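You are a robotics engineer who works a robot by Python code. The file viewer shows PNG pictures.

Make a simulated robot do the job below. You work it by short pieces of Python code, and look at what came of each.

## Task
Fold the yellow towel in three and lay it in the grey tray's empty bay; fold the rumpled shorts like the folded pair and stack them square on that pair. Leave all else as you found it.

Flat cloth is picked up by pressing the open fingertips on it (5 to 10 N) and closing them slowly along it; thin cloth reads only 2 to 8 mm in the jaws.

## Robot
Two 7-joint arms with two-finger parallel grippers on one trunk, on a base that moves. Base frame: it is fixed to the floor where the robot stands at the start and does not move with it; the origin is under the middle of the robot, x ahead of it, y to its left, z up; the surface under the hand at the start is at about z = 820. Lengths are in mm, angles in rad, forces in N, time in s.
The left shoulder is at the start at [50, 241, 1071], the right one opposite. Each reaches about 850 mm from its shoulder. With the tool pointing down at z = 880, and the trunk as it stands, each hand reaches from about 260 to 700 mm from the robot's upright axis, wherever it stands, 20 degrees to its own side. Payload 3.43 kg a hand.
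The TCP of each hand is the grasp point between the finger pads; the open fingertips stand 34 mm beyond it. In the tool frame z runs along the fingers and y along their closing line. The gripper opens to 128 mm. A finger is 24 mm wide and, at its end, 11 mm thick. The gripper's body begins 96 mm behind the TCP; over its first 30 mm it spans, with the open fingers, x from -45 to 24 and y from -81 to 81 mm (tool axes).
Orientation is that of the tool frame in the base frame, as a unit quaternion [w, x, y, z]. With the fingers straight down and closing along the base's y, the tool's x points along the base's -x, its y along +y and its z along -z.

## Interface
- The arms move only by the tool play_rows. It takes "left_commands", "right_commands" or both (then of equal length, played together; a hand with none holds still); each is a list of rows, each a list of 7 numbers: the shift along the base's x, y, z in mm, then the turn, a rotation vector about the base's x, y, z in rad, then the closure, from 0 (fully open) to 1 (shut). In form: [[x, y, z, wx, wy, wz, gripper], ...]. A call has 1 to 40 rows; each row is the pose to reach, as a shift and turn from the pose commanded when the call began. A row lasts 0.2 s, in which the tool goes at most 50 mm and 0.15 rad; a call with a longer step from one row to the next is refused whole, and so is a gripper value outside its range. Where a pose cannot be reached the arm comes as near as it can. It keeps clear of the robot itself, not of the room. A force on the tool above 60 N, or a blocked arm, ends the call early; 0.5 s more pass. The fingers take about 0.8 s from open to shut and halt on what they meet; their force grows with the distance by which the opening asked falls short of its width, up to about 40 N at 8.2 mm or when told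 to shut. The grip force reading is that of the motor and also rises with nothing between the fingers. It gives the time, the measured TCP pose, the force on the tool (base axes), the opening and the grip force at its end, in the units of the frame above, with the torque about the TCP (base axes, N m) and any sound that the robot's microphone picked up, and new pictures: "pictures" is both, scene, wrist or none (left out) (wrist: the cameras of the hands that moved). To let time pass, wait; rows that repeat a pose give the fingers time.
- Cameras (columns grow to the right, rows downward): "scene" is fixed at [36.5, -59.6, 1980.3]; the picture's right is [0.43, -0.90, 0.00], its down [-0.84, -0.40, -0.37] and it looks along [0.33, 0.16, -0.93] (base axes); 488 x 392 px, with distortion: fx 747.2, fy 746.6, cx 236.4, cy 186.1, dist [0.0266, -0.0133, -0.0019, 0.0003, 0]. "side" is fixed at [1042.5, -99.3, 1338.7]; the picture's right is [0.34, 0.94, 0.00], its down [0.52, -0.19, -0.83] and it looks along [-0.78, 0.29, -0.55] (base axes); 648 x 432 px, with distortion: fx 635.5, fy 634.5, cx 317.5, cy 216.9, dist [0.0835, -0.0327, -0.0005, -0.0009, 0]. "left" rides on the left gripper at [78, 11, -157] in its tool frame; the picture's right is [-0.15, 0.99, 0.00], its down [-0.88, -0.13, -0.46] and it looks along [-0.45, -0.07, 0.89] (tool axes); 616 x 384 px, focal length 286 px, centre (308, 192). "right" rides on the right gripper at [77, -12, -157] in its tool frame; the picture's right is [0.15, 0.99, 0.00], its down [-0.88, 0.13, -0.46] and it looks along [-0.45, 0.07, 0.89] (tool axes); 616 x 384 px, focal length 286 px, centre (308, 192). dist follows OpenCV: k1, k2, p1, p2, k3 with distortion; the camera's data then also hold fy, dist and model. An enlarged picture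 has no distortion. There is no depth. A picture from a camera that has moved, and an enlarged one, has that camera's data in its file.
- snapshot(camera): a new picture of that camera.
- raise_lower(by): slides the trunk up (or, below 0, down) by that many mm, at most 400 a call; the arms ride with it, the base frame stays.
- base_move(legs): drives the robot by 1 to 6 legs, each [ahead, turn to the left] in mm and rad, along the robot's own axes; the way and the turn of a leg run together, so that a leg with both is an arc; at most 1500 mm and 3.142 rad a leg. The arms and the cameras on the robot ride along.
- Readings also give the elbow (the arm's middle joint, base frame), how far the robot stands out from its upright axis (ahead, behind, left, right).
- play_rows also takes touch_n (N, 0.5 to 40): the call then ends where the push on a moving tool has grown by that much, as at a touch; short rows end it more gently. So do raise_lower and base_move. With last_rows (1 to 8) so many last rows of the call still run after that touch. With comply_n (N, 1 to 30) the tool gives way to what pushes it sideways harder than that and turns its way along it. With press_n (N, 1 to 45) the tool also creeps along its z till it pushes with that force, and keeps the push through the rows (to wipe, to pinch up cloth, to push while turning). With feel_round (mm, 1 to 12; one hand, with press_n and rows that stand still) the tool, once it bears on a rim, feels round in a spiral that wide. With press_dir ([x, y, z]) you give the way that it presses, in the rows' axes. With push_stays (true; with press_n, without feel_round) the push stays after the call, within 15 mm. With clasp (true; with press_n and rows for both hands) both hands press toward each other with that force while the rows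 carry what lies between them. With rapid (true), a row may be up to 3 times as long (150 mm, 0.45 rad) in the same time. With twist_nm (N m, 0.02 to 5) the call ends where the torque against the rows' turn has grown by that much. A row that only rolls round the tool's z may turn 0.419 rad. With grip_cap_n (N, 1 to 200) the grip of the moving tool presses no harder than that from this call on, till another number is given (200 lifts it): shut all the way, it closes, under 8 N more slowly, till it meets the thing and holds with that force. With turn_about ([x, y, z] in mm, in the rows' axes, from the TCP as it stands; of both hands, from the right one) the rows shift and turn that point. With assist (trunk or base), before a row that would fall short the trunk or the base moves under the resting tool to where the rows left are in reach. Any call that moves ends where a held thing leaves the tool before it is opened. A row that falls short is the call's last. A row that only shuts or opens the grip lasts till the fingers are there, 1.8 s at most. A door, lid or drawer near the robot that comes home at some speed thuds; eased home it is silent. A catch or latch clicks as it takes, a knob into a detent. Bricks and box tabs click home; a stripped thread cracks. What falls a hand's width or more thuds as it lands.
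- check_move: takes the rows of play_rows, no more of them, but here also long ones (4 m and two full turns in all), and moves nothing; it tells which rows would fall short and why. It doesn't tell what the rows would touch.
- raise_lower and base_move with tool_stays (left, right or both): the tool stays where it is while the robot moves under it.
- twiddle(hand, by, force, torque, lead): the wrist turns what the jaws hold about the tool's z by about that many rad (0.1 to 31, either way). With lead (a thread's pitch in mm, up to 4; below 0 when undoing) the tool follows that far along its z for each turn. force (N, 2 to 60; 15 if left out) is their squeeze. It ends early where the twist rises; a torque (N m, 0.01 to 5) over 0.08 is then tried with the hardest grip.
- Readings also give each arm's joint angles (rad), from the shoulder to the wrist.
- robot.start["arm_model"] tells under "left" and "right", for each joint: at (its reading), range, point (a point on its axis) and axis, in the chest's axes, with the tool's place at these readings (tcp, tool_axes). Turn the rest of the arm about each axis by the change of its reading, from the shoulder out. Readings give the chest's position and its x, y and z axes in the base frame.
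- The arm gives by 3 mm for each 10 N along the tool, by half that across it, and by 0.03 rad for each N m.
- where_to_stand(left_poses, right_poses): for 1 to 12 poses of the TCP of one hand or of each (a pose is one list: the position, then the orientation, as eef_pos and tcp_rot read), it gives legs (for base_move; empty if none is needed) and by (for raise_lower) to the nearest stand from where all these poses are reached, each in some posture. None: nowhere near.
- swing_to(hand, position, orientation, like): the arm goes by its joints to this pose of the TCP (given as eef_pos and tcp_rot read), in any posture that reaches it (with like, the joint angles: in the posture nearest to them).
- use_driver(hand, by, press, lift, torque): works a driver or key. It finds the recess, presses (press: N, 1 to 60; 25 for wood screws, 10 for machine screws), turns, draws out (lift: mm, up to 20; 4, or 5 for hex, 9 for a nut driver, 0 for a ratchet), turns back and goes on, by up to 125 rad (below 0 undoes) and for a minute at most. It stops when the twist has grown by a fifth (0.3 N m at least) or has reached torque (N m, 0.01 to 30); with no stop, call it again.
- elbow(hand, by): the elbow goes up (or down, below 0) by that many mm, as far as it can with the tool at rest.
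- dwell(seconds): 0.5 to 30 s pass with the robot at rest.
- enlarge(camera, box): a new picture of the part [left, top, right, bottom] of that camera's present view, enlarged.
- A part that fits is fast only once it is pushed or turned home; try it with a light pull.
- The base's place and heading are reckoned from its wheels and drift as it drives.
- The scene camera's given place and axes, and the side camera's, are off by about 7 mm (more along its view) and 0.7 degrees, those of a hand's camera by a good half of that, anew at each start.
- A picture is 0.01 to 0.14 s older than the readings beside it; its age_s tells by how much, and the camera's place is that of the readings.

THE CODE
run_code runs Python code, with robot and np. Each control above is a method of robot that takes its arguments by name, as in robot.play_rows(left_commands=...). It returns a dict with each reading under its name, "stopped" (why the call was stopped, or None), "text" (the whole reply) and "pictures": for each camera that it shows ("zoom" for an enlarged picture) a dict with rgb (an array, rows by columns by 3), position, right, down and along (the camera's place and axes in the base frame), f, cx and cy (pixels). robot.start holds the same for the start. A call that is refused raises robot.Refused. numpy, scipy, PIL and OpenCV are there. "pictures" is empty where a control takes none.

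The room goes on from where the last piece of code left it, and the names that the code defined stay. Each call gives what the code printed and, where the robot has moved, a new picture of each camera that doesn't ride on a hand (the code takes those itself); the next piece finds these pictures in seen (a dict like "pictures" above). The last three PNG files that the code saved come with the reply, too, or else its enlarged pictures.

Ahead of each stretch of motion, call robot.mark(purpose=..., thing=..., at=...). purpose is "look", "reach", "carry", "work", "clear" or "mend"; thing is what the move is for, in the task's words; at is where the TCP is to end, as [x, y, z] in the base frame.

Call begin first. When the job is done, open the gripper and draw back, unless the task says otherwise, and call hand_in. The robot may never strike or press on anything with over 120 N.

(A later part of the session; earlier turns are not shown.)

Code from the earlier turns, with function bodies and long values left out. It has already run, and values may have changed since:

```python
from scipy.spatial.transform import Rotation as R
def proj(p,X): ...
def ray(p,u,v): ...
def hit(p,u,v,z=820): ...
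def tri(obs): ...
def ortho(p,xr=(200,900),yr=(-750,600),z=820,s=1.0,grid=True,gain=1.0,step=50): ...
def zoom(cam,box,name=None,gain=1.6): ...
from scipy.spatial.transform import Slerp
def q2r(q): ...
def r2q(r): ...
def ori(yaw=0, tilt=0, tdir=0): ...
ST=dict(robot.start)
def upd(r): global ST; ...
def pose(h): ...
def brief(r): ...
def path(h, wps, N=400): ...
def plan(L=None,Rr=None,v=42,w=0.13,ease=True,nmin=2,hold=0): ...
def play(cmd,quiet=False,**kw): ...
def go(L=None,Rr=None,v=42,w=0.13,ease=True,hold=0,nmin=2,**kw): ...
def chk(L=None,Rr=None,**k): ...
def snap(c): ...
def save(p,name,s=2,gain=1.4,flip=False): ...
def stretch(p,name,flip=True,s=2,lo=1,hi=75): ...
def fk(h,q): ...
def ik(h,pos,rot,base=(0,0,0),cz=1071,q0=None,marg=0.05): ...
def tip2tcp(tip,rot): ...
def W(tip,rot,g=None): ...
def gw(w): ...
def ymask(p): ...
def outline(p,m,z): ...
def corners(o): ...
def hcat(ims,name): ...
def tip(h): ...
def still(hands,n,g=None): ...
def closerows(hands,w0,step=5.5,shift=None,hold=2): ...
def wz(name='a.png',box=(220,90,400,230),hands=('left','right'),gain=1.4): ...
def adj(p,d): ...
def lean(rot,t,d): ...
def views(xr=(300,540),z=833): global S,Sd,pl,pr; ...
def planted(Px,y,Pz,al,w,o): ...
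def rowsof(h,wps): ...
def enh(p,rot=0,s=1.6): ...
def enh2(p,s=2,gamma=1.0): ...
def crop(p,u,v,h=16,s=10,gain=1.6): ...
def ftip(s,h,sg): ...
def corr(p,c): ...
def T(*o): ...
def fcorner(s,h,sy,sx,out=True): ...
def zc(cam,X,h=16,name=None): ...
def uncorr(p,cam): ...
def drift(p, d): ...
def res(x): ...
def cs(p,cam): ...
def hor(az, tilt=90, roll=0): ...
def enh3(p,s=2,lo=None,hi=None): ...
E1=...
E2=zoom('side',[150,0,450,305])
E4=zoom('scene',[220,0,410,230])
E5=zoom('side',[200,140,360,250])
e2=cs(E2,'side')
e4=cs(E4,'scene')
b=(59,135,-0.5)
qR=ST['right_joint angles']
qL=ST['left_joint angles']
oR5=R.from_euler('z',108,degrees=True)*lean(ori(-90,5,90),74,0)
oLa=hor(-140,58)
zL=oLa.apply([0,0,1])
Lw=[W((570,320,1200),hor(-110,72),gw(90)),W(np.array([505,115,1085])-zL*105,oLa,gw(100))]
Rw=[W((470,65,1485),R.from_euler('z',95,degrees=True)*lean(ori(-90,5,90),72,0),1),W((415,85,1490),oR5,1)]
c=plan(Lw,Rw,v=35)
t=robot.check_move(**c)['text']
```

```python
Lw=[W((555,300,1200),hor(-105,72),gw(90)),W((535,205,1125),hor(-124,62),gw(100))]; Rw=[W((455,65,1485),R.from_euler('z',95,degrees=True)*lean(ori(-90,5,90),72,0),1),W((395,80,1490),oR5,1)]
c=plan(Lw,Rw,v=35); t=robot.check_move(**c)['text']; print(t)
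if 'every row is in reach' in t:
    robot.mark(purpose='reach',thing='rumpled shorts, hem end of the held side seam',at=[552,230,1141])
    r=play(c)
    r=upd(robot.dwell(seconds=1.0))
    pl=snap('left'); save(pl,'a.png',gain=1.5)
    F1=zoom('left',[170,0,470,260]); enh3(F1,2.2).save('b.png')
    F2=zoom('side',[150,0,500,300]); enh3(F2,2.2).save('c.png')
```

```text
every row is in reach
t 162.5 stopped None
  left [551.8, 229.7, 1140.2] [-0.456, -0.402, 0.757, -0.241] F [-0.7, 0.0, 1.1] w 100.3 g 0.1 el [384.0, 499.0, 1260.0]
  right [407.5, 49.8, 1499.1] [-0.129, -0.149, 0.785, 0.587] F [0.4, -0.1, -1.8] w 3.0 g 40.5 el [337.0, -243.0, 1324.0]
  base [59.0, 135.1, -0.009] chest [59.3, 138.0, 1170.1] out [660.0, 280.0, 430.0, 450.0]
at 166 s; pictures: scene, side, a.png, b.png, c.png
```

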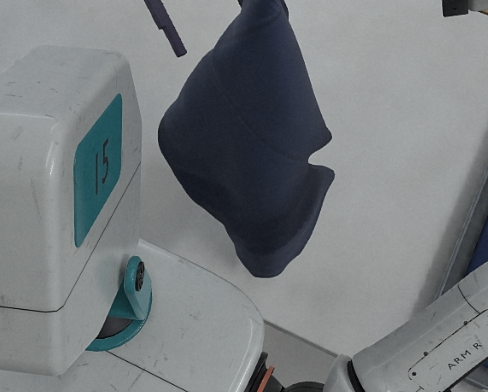

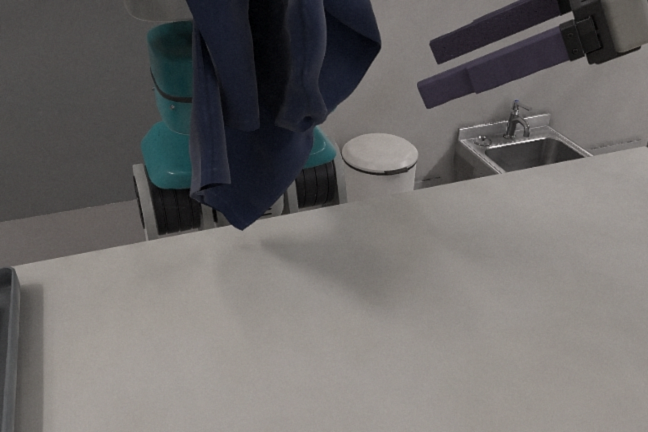

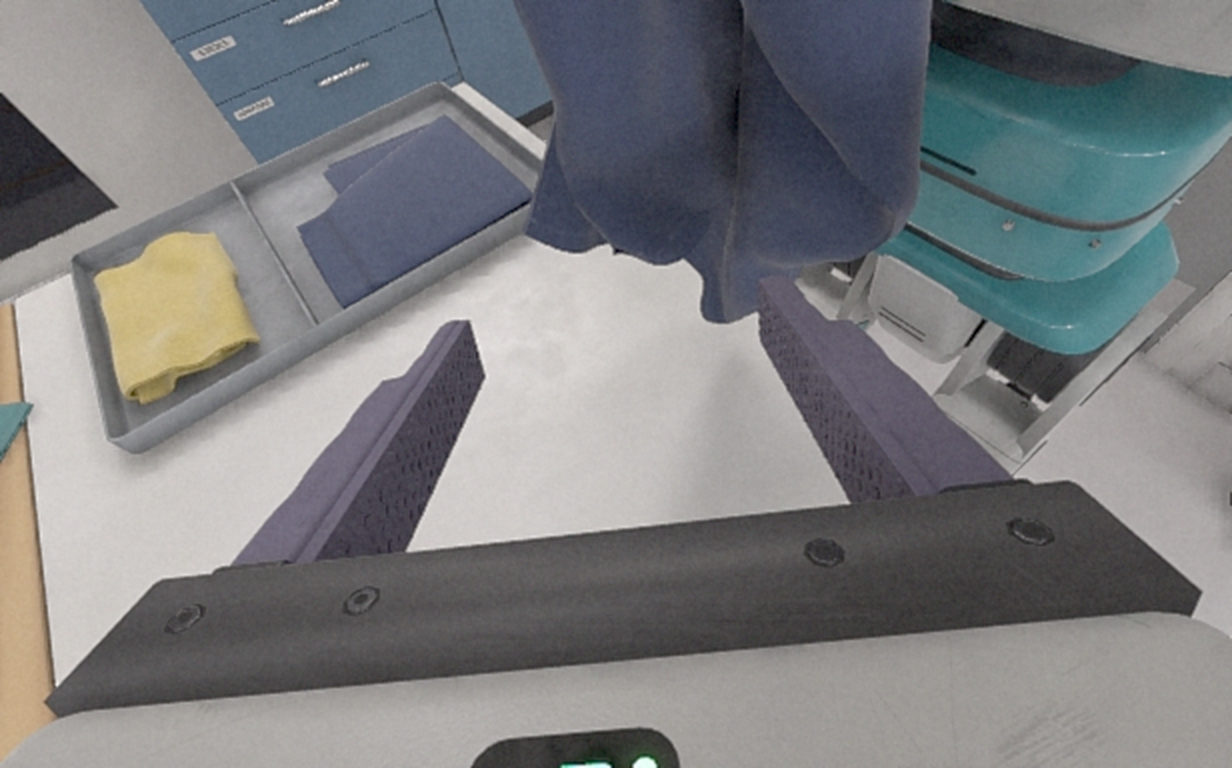

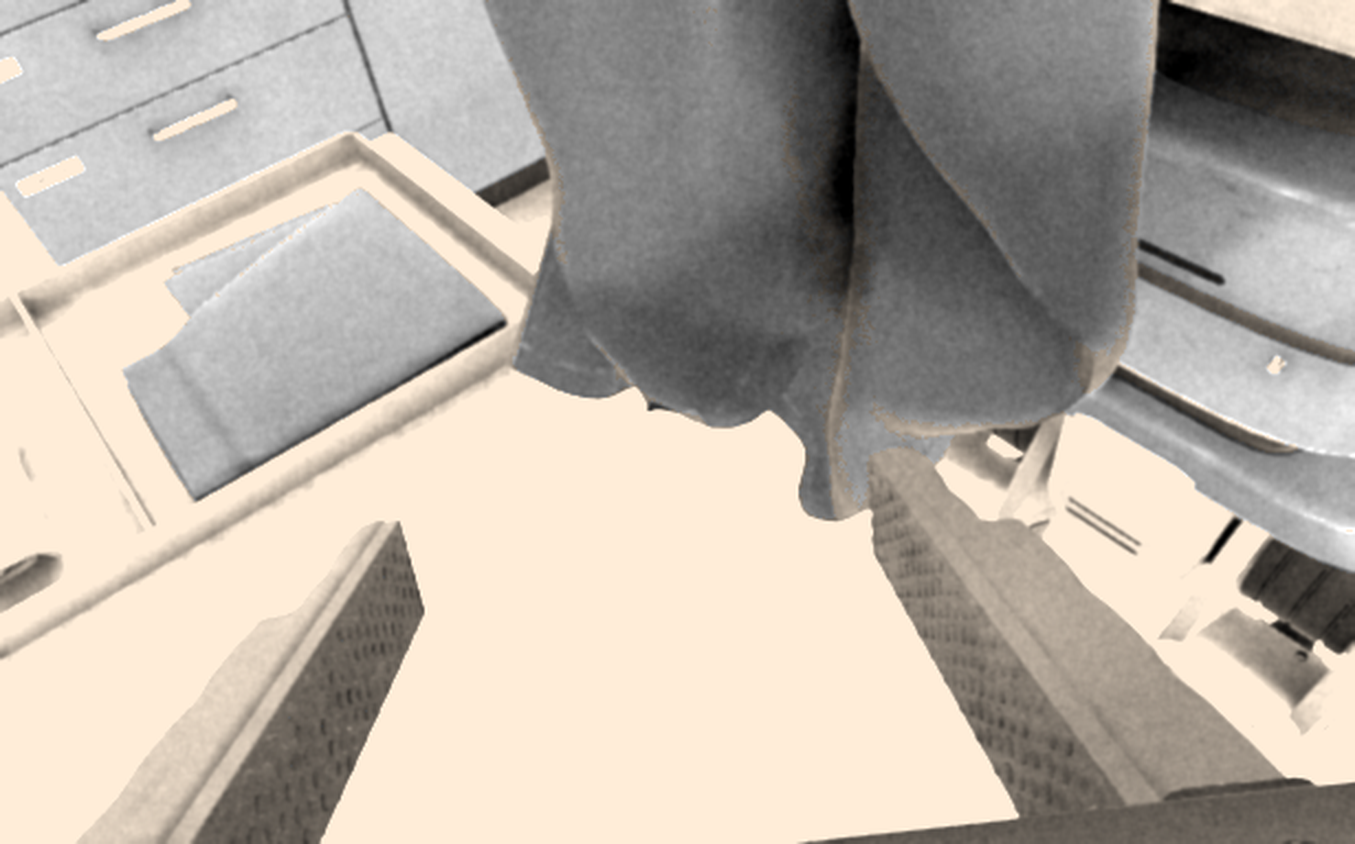

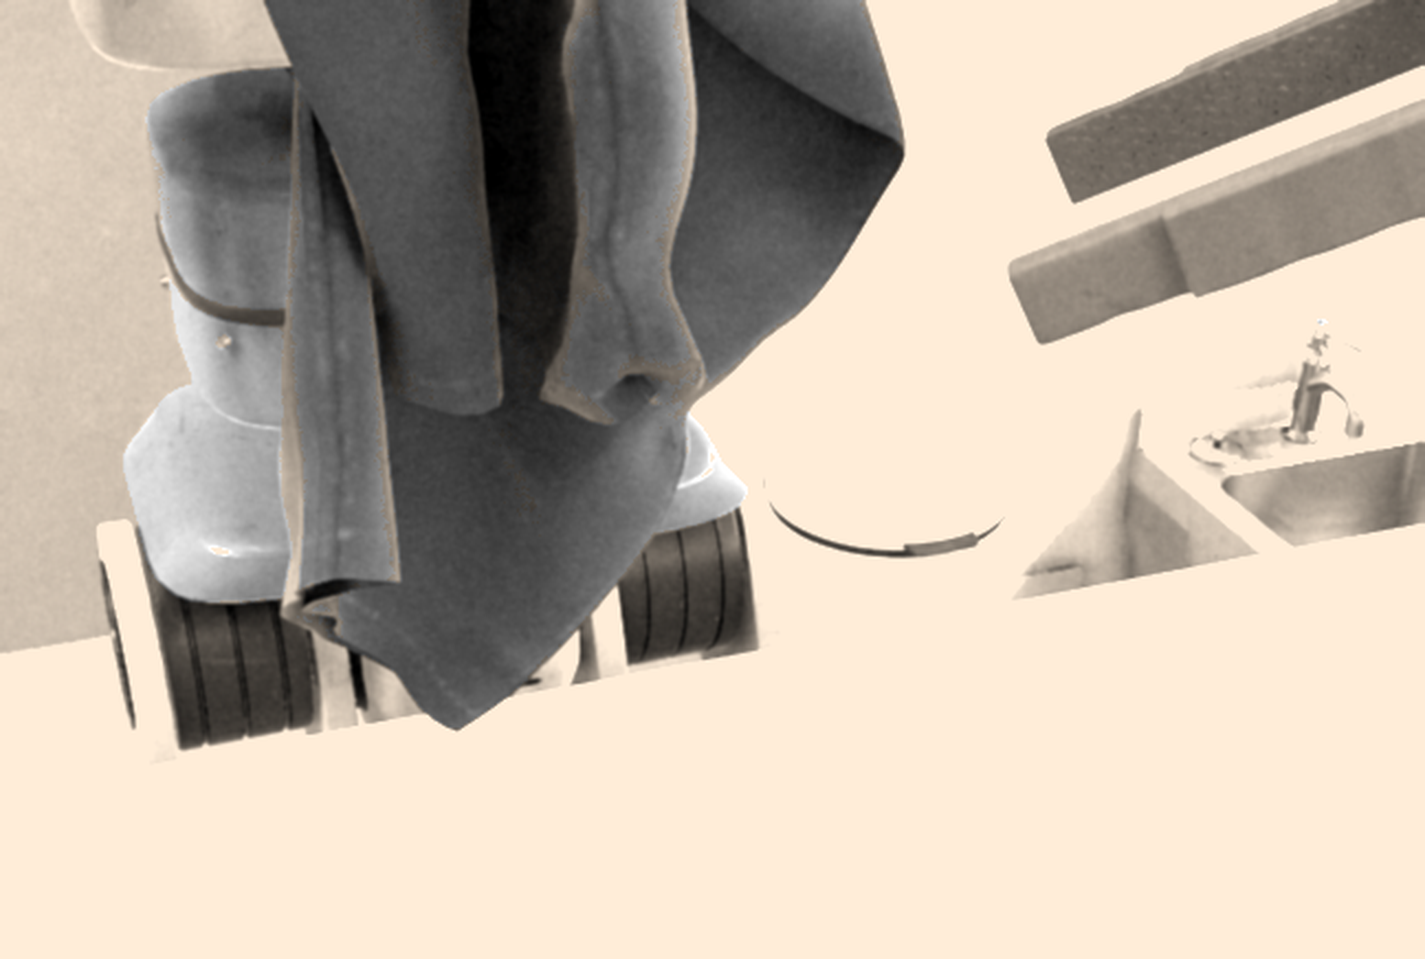

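```python
f2=cs(F2,'side')
print('a',T((f2,612/2.2,422/2.2),(F1,650/2.2,408/2.2)))
print('b',T((f2,700/2.2,385/2.2),(F1,720/2.2,425/2.2)))
# seam line points: intersect side ray with the plane of the left camera's silhouette
def along_epi(pa,ua,va,pb,poly):
    best=None
    poly=np.array(poly,float)
    for i in range(len(poly)-1):
        for t in np.linspace(0,1,40):
            u,v=poly[i]*(1-t)+poly[i+1]*t; x,e=tri([(pa,ua,va),(pb,u,v)])
            if best is None or e[0]<best[1]: best=(np.round(x),e[0])
    return best
sil=np.array([(485,0),(530,110),(555,180),(555,250),(580,315),(635,385)])/2.2
for u,v in [(610,20),(622,170),(612,250),(632,330),(638,365)]:
    print(along_epi(f2,u/2.2,v/2.2,F1,sil))
```

```text
a ([456.0, 97.0, 1043.0], [0.5, 0.5])
b ([449.0, 129.0, 1049.0], [1.9, 1.9])
(array([ 480.,   91., 1180.]), 0.0)
(array([ 476.,   95., 1135.]), 0.0)
(array([ 477.,   91., 1111.]), 0.0)
(array([ 471.,   99., 1081.]), 0.1)
(array([ 466.,  103., 1066.]), 0.0)
at 166 s; pictures: none, as the robot has not moved
```

```python
oLa=hor(-153,55); zL=oLa.apply([0,0,1]); g=np.array([442,97,1078.])
Lw=[W(g-zL*62+[8,0,0],hor(-147,55),gw(100)),W(g,oLa,gw(96))]
c=plan(Lw,None,v=25); t=robot.check_move(**c)['text']; print(t)
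if 'every row is in reach' in t:
    robot.mark(purpose='reach',thing='rumpled shorts, hem end of the held side seam',at=list(tip2tcp(g,oLa)))
    r=play(c)
    enh3(zoom('left',[170,0,470,260]),2.0).save('b.png')
    enh3(zoom('side',[150,0,450,250]),2.0).save('c.png')
```

```text
every row is in reach
t 168.6 stopped None
  left [466.9, 109.2, 1097.4] [-0.45, -0.206, 0.863, -0.105] F [-3.6, -3.4, 1.3] w 96.1 g 0.1 el [409.0, 387.0, 1260.0]
  right [408.2, 49.9, 1499.5] [-0.129, -0.149, 0.785, 0.587] F [0.0, 0.6, -1.7] w 3.0 g 39.7 el [338.1, -243.0, 1325.0]
  base [59.0, 135.1, -0.009] chest [59.5, 138.0, 1170.7] out [640.0, 280.0, 330.0, 450.0]
at 169 s; pictures: scene, side, b.png, c.png
```

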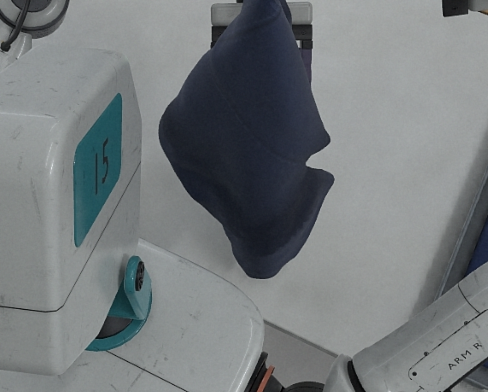

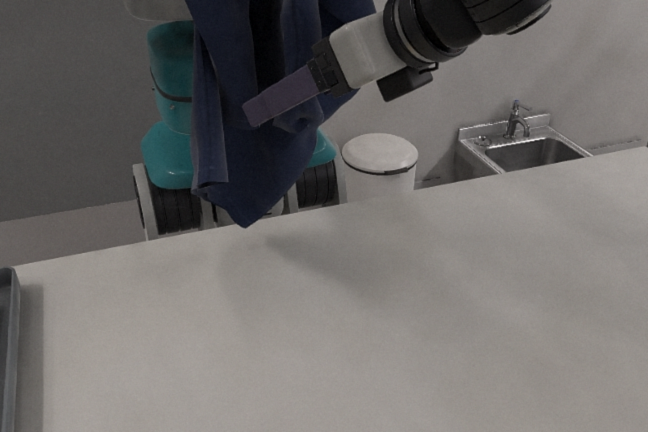

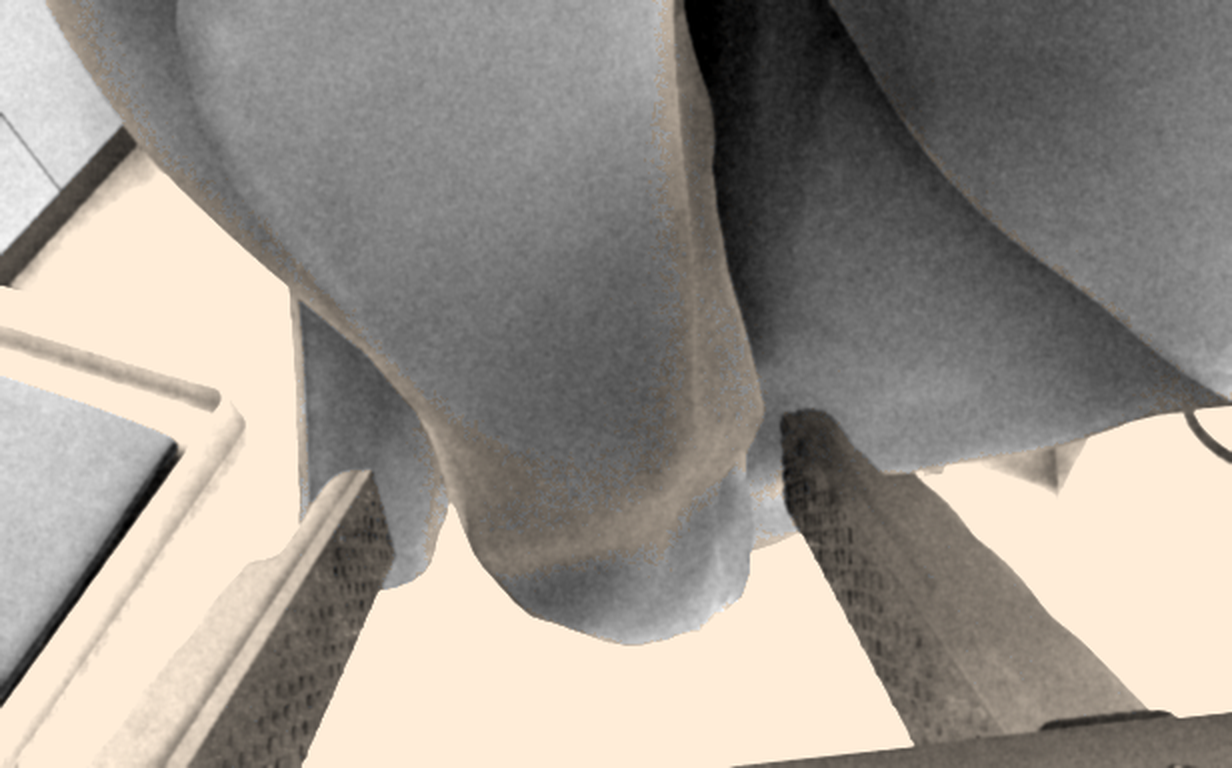

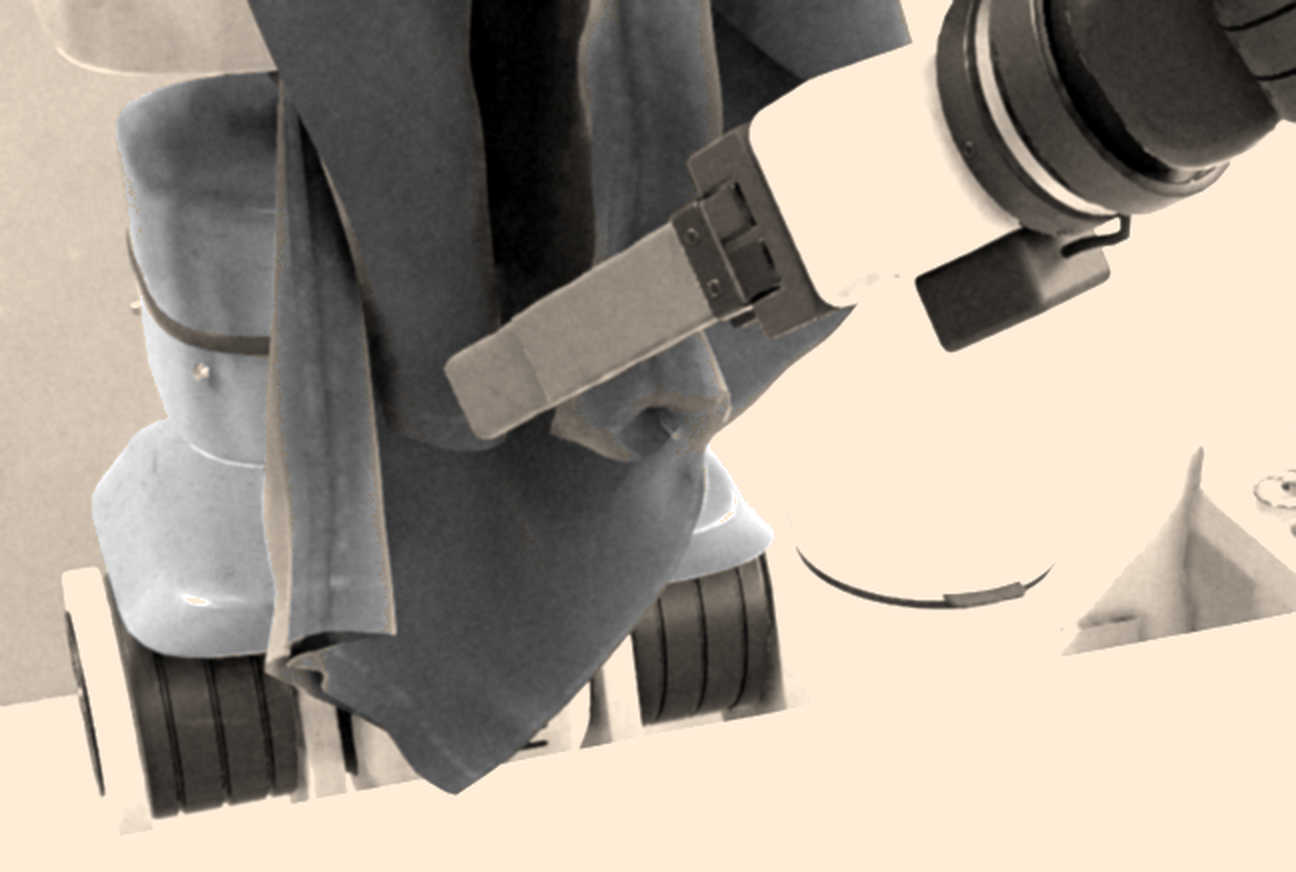

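```python
robot.mark(purpose='work',thing='rumpled shorts, grip hem end of the seam',at=[465,110,1097])
r=play(closerows(['left'],96,step=24,shift={'left':(-2,3,0)},hold=3))
enh3(zoom('left',[170,0,470,260]),2.0).save('b.png')
enh3(zoom('side',[150,0,450,250]),2.0).save('c.png')
print(tip('left'),tip('right'),np.linalg.norm(tip('left')-tip('right')))
```

```text
t 181.4 stopped None
  left [465.5, 112.0, 1097.0] [-0.45, -0.207, 0.862, -0.105] F [-1.6, -2.7, 1.5] w 3.0 g 7.5 el [409.0, 391.0, 1260.0]
  right [408.1, 49.9, 1499.5] [-0.129, -0.149, 0.785, 0.587] F [0.0, 0.6, -1.7] w 3.0 g 39.9 el [338.1, -243.0, 1325.0]
  base [59.0, 135.1, -0.009] chest [59.5, 137.9, 1170.7] out [640.0, 280.0, 330.0, 450.0]
[ 440.58628022   99.50384724 1077.52815539] [ 395.2618229    79.93796582 1490.07122393] 415.48635783373754
at 181 s; pictures: scene, side, b.png, c.png
```

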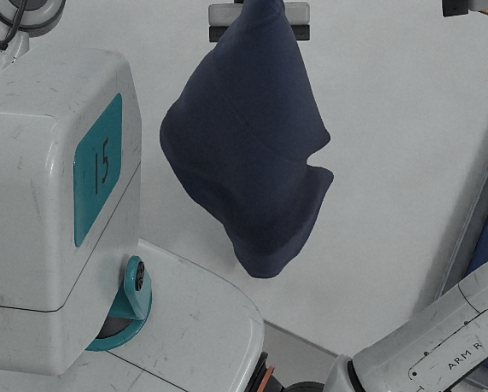

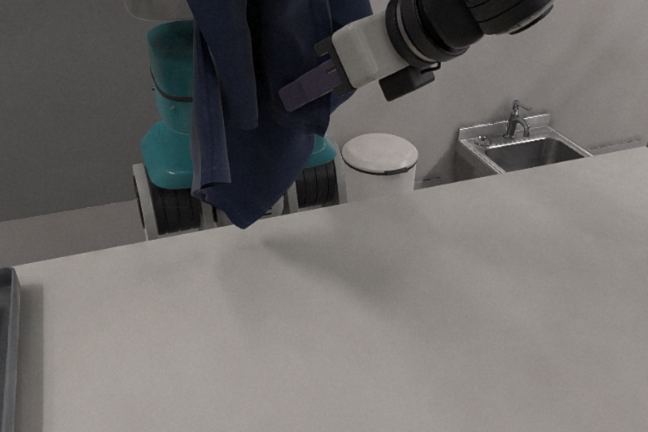

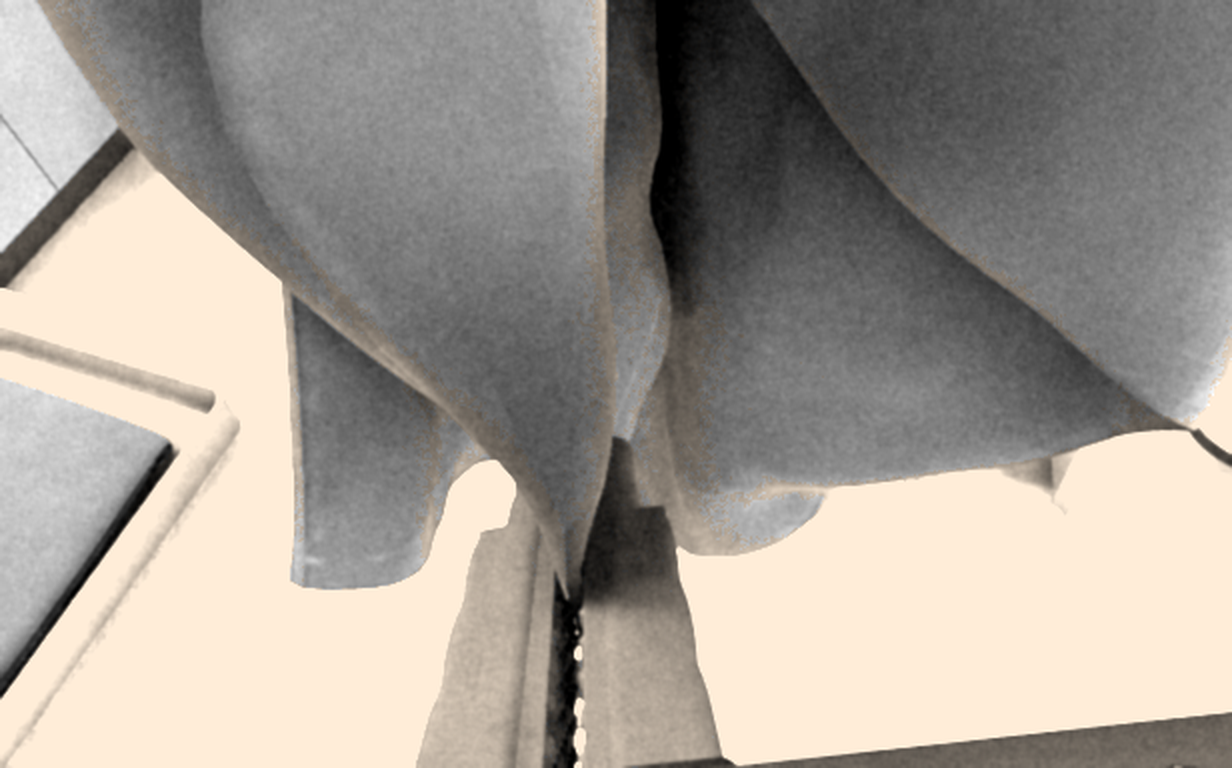

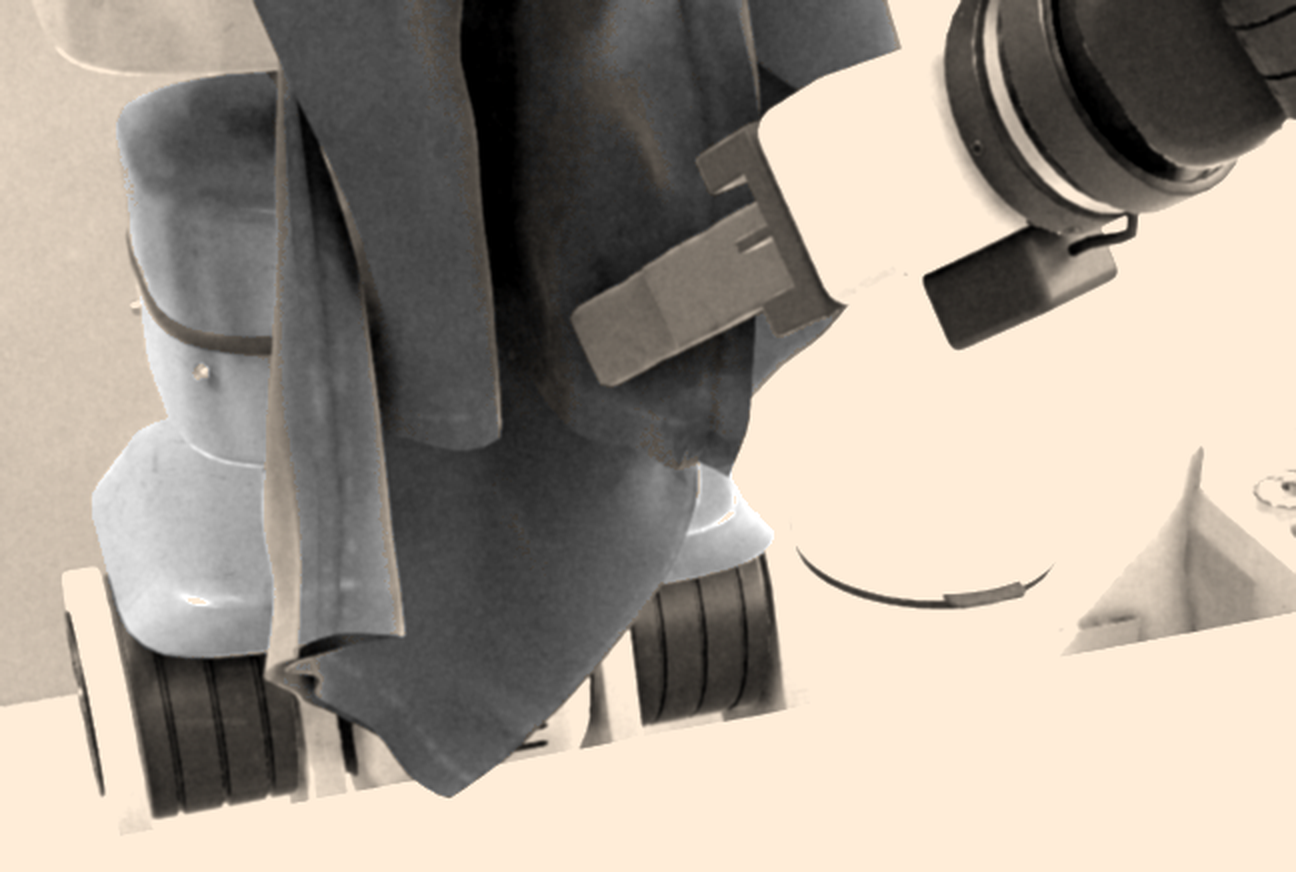

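```python
def oRt(az,t,roll=0):
    o=R.from_euler('z',az,degrees=True)*lean(ori(-90),t,0)
    return R.from_rotvec(o.apply([0,0,1])*np.radians(-roll))*o
print(np.round(oRt(70,60,30).apply([1,0,0]),2))
qR=ST['right_joint angles']; qL=ST['left_joint angles']
for name,p in [('spread',(560,-25,1470)),('far',(790,-25,1430)),('mid',(560,-25,1200)),('near',(370,-25,1040)),('end',(600,-25,840))]:
    for az,t,ro in [(30,75,0),(45,75,0),(45,75,20),(60,65,0),(60,65,25),(80,50,0),(80,50,25)]:
        o=oRt(az,t,ro); e=ik('right',tip2tcp(p,o),o,b,1171,qR)
        print(name,az,t,ro,e[0],e[1],e[2][4:],end=' | ')
    print()
for name,p,ts in [('spread',(560,385,1440),(45,60)),('far',(790,385,1420),(55,70)),('near',(370,385,1130),(0,15)),('end',(660,385,840),(0,-15,-25))]:
    for t in ts:
        o=lean(ori(90,10,-90),t,0); e=ik('left',tip2tcp(p,o),o,b,1171,qL); print(name,t,e[0],e[1],e[2])
```

```text
[-0.9   0.06 -0.43]
spread 30 75 0 0.0 0.0 [-1.5   1.24 -1.07] | spread 45 75 0 0.0 0.0 [-1.15  1.14 -1.47] | spread 45 75 20 0.0 0.0 [-1.18  1.16 -1.81] | spread 60 65 0 0.0 0.0 [-0.87  1.45 -1.88] | spread 60 65 25 0.0 0.0 [-0.91  1.47 -2.3 ] | spread 80 50 0 15.5 0.08 [-0.55  1.96 -2.41] | spread 80 50 25 15.5 0.08 [-0.55  1.96 -2.85] | 
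far 30 75 0 0.0 0.0 [-1.2   0.83 -1.65] | far 45 75 0 0.0 0.0 [-0.83  1.12 -2.25] | far 45 75 20 0.0 0.0 [-0.86  1.13 -2.59] | far 60 65 0 32.1 0.186 [-1.12  1.33 -2.39] | far 60 65 25 32.1 0.186 [-1.14  1.33 -2.82] | far 80 50 0 75.2 0.443 [-1.79  1.55 -2.56] | far 80 50 25 75.2 0.445 [-1.57  1.52 -2.95] | 
mid 30 75 0 0.0 0.0 [-2.08  0.83 -0.74] | mid 45 75 0 0.0 0.0 [-1.43  0.54 -1.47] | mid 45 75 20 0.0 0.0 [-1.43  0.54 -1.82] | mid 60 65 0 0.0 0.0 [-0.93  0.89 -2.  ] | mid 60 65 25 0.0 0.0 [-0.95  0.9  -2.43] | mid 80 50 0 0.0 0.0 [-0.83  1.43 -2.29] | mid 80 50 25 0.0 0.0 [-0.87  1.45 -2.71] | 
near 30 75 0 66.6 0.379 [-0.86  0.7  -2.95] | near 45 75 0 41.5 0.24 [-0.67  0.64 -2.95] | near 45 75 20 41.5 0.24 [-1.04  0.92 -2.95] | near 60 65 0 20.8 0.119 [-0.37  0.59 -2.95] | near 60 65 25 20.8 0.119 [-0.82  0.78 -2.95] | near 80 50 0 0.0 0.0 [-0.87  1.02 -2.35] | near 80 50 25 0.0 0.0 [-0.87  1.02 -2.78] | 
end 30 75 0 0.0 0.0 [-0.95 -0.49 -2.66] | end 45 75 0 0.0 0.0 [-0.94  0.23 -2.95] | end 45 75 20 0.9 0.011 [-1.57  0.59 -2.95] | end 60 65 0 0.0 0.0 [-0.79  0.49 -2.95] | end 60 65 25 4.7 0.056 [-1.57  0.91 -2.95] | end 80 50 0 0.0 0.0 [-0.87  0.91 -2.93] | end 80 50 25 11.5 0.124 [-1.57  1.25 -2.95] | 
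spread 45 0.0 0.0 [ 2.77  0.67 -1.84  1.18 -1.13  1.61 -1.07]
spread 60 0.0 0.0 [ 2.77  0.89 -1.75  1.56 -1.34  1.41 -0.91]
far 55 1.7 0.01 [ 2.38  0.18 -2.38  0.25 -0.6   1.23 -1.63]
far 70 0.0 0.0 [ 2.52  0.54 -2.17  1.03 -1.16  0.75 -1.24]
near 0 0.0 0.0 [ 2.64  1.15 -1.98  2.06 -0.82  1.74 -0.61]
near 15 0.0 0.0 [ 2.55  1.3  -1.71  2.27 -0.97  1.71 -0.51]
end 0 0.0 0.0 [ 1.84  0.42 -2.52  0.99 -0.63  1.05 -1.4 ]
end -15 6.1 0.036 [ 1.54  0.18 -2.4   0.25 -0.58  1.59 -1.57]
end -25 25.6 0.149 [ 1.53  0.18 -2.34  0.25 -0.65  1.64 -1.53]
at 181 s; pictures: none, as the robot has not moved
```

```python
tl,tr=tip('left'),tip('right'); d0=(tl-tr)/np.linalg.norm(tl-tr); d1=np.array([0,1,-0.07]); d1/=np.linalg.norm(d1)
oLe=lean(ori(90,10,-90),52,0); oRe=oRt(55,68,20)
sl=Slerp([0,1],R.concatenate([pose('left')[1],oLe])); sr=Slerp([0,1],R.concatenate([pose('right')[1],oRe]))
Lw=[];Rw=[]
for s_ in np.linspace(0,1,7)[1:]:
    om=np.arccos(d0@d1); d=(np.sin((1-s_)*om)*d0+np.sin(s_*om)*d1)/np.sin(om)
    a=tr+(np.array([570,-25,1475])-tr)*s_
    Rw.append(W(a,sr(s_),1)); Lw.append(W(a+d*(408-14*np.sin(np.pi*s_)),sl(s_),1))
c=plan(Lw,Rw,v=40); t=robot.check_move(**c)['text']; print(len(c['left_commands']),t)
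if 'every row is in reach' in t:
    robot.mark(purpose='work',thing='rumpled shorts, spread them in the air',at=[545,180,1480])
    r=play(c)
    r=upd(robot.dwell(seconds=1.0)); brief(r)
    enh3(zoom('side',[150,0,648,330]),2.0).save('c.png')
    enh3(zoom('scene',[60,0,420,260]),2.4).save('a.png')
    hcat([enh3(snap('left'),1),enh3(snap('right'),1)],'b.png')
```

```text
16 every row is in reach
t 185.1 stopped None
  left [543.7, 387.6, 1468.0] [0.255, -0.605, 0.66, -0.365] F [2.0, -2.6, 0.1] w 3.4 g 7.9 el [222.0, 573.0, 1386.0]
  right [551.8, -49.8, 1488.1] [0.257, 0.107, 0.821, 0.498] F [0.9, 5.6, 0.0] w 3.0 g 40.2 el [275.0, -311.0, 1330.0]
  base [59.0, 135.1, -0.009] chest [59.5, 138.0, 1170.3] out [520.0, 280.0, 500.0, 510.0]
t 186.3 stopped None
  left [543.5, 387.4, 1468.4] [0.256, -0.606, 0.66, -0.364] F [1.6, -2.8, 1.0] w 3.4 g 7.4 el [222.0, 573.0, 1386.0]
  right [552.0, -49.9, 1487.9] [0.257, 0.107, 0.822, 0.497] F [0.8, 5.5, 0.0] w 3.0 g 39.9 el [275.0, -311.0, 1330.0]
  base [59.0, 135.1, -0.009] chest [59.5, 138.0, 1170.3] out [520.0, 280.0, 500.0, 510.0]
at 188 s; pictures: scene, side, c.png, a.png, b.png
```

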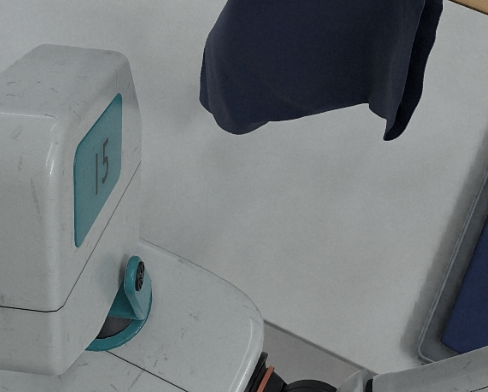

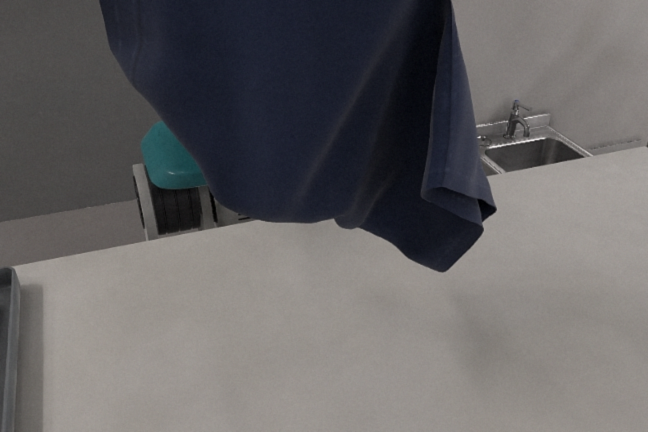

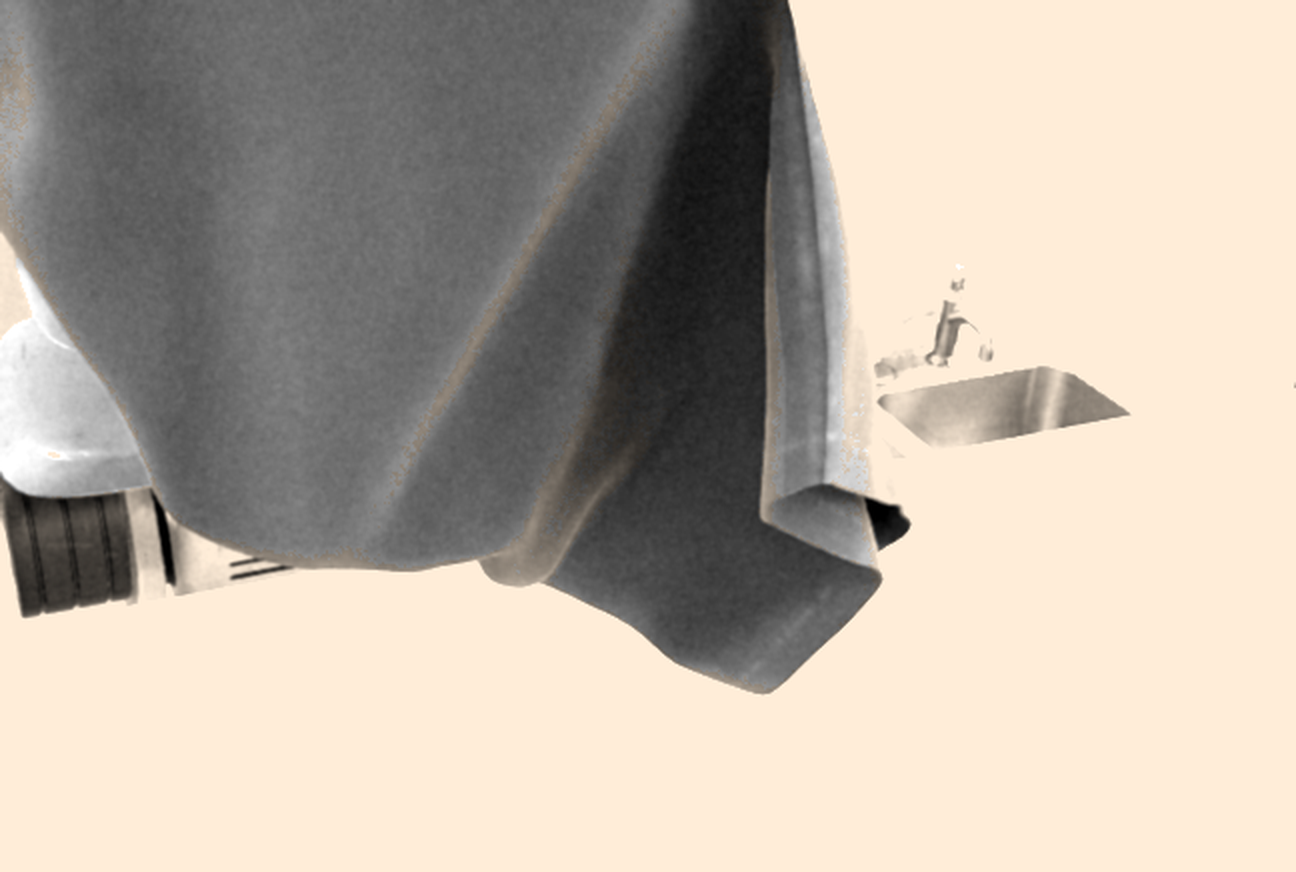

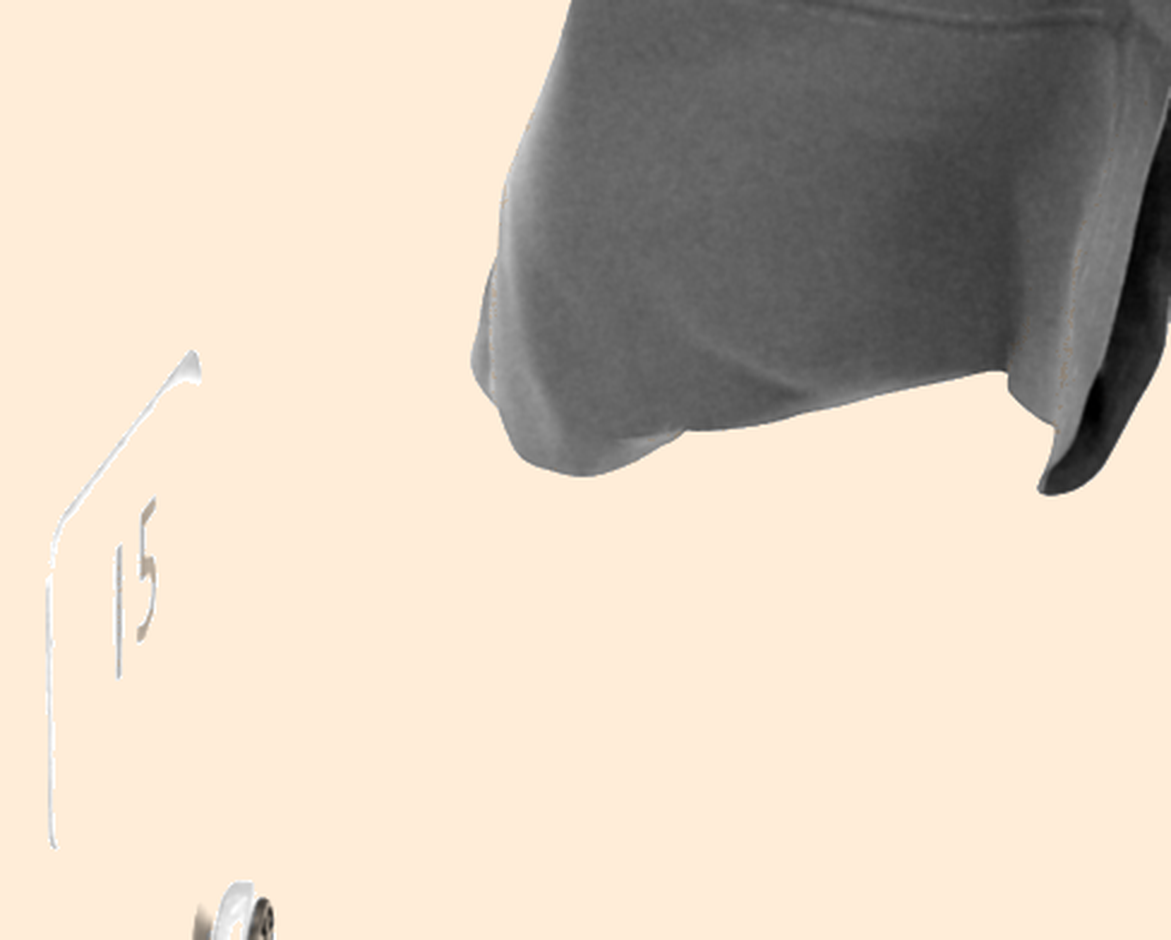

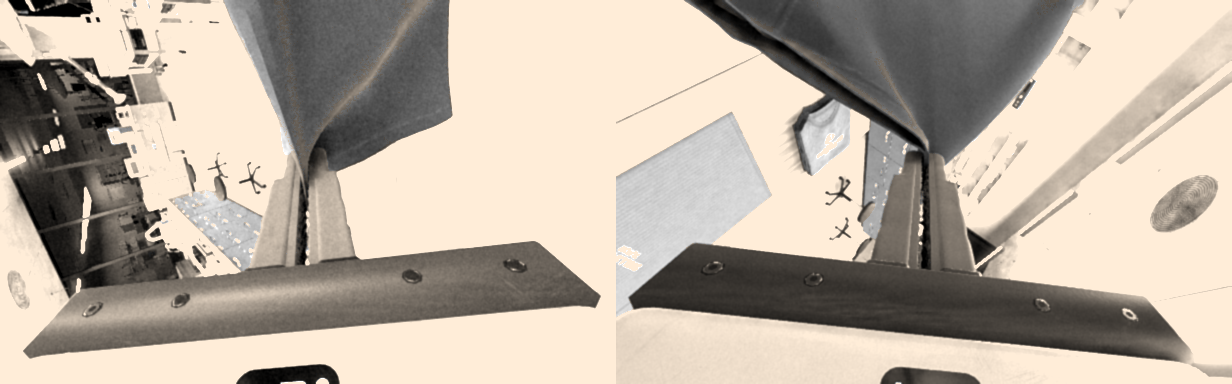

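```python
G1=cs(zoom('side',[80,0,540,300]),'side'); G2=cs(zoom('scene',[180,0,460,200]),'scene')
enh3(G1,2).save('a.png'); enh3(G2,2.4).save('b.png')
print(tip('left'),tip('right'))
Sd=cs(snap('side'),'side'); S=cs(snap('scene'),'scene')
print("B'",T((Sd,441,270),(S,238,133)))
for n,u,v in [("B'",441,270),("B''",452,190),('seam low',300,222),('band',112,55)]:
    d=ray(Sd,u,v); print(n,[np.round(Sd['position']+d*(xx-Sd['position'][0])/d[0]).tolist() for xx in (520,570,620)])
d=ray(S,388,139); print('B',[np.round(S['position']+d*(xx-S['position'][0])/d[0]).tolist() for xx in (480,520,570)])
```

```text
[ 569.9660195   381.61794682 1447.8544975 ] [ 569.9780102   -23.99456794 1475.18387878]
B' ([541.0, 206.0, 879.0], [35.8, 35.8])
B' [[520.0, 260.0, 861.0], [570.0, 226.0, 908.0], [620.0, 192.0, 955.0]]
B'' [[520.0, 260.0, 975.0], [570.0, 225.0, 1011.0], [620.0, 191.0, 1047.0]]
seam low [[520.0, 81.0, 973.0], [570.0, 64.0, 1010.0], [620.0, 47.0, 1046.0]]
band [[520.0, -72.0, 1168.0], [570.0, -74.0, 1185.0], [620.0, -76.0, 1202.0]]
B [[480.0, -58.0, 1145.0], [520.0, -57.0, 1068.0], [570.0, -57.0, 972.0]]
at 194 s; pictures: a.png, b.png
```

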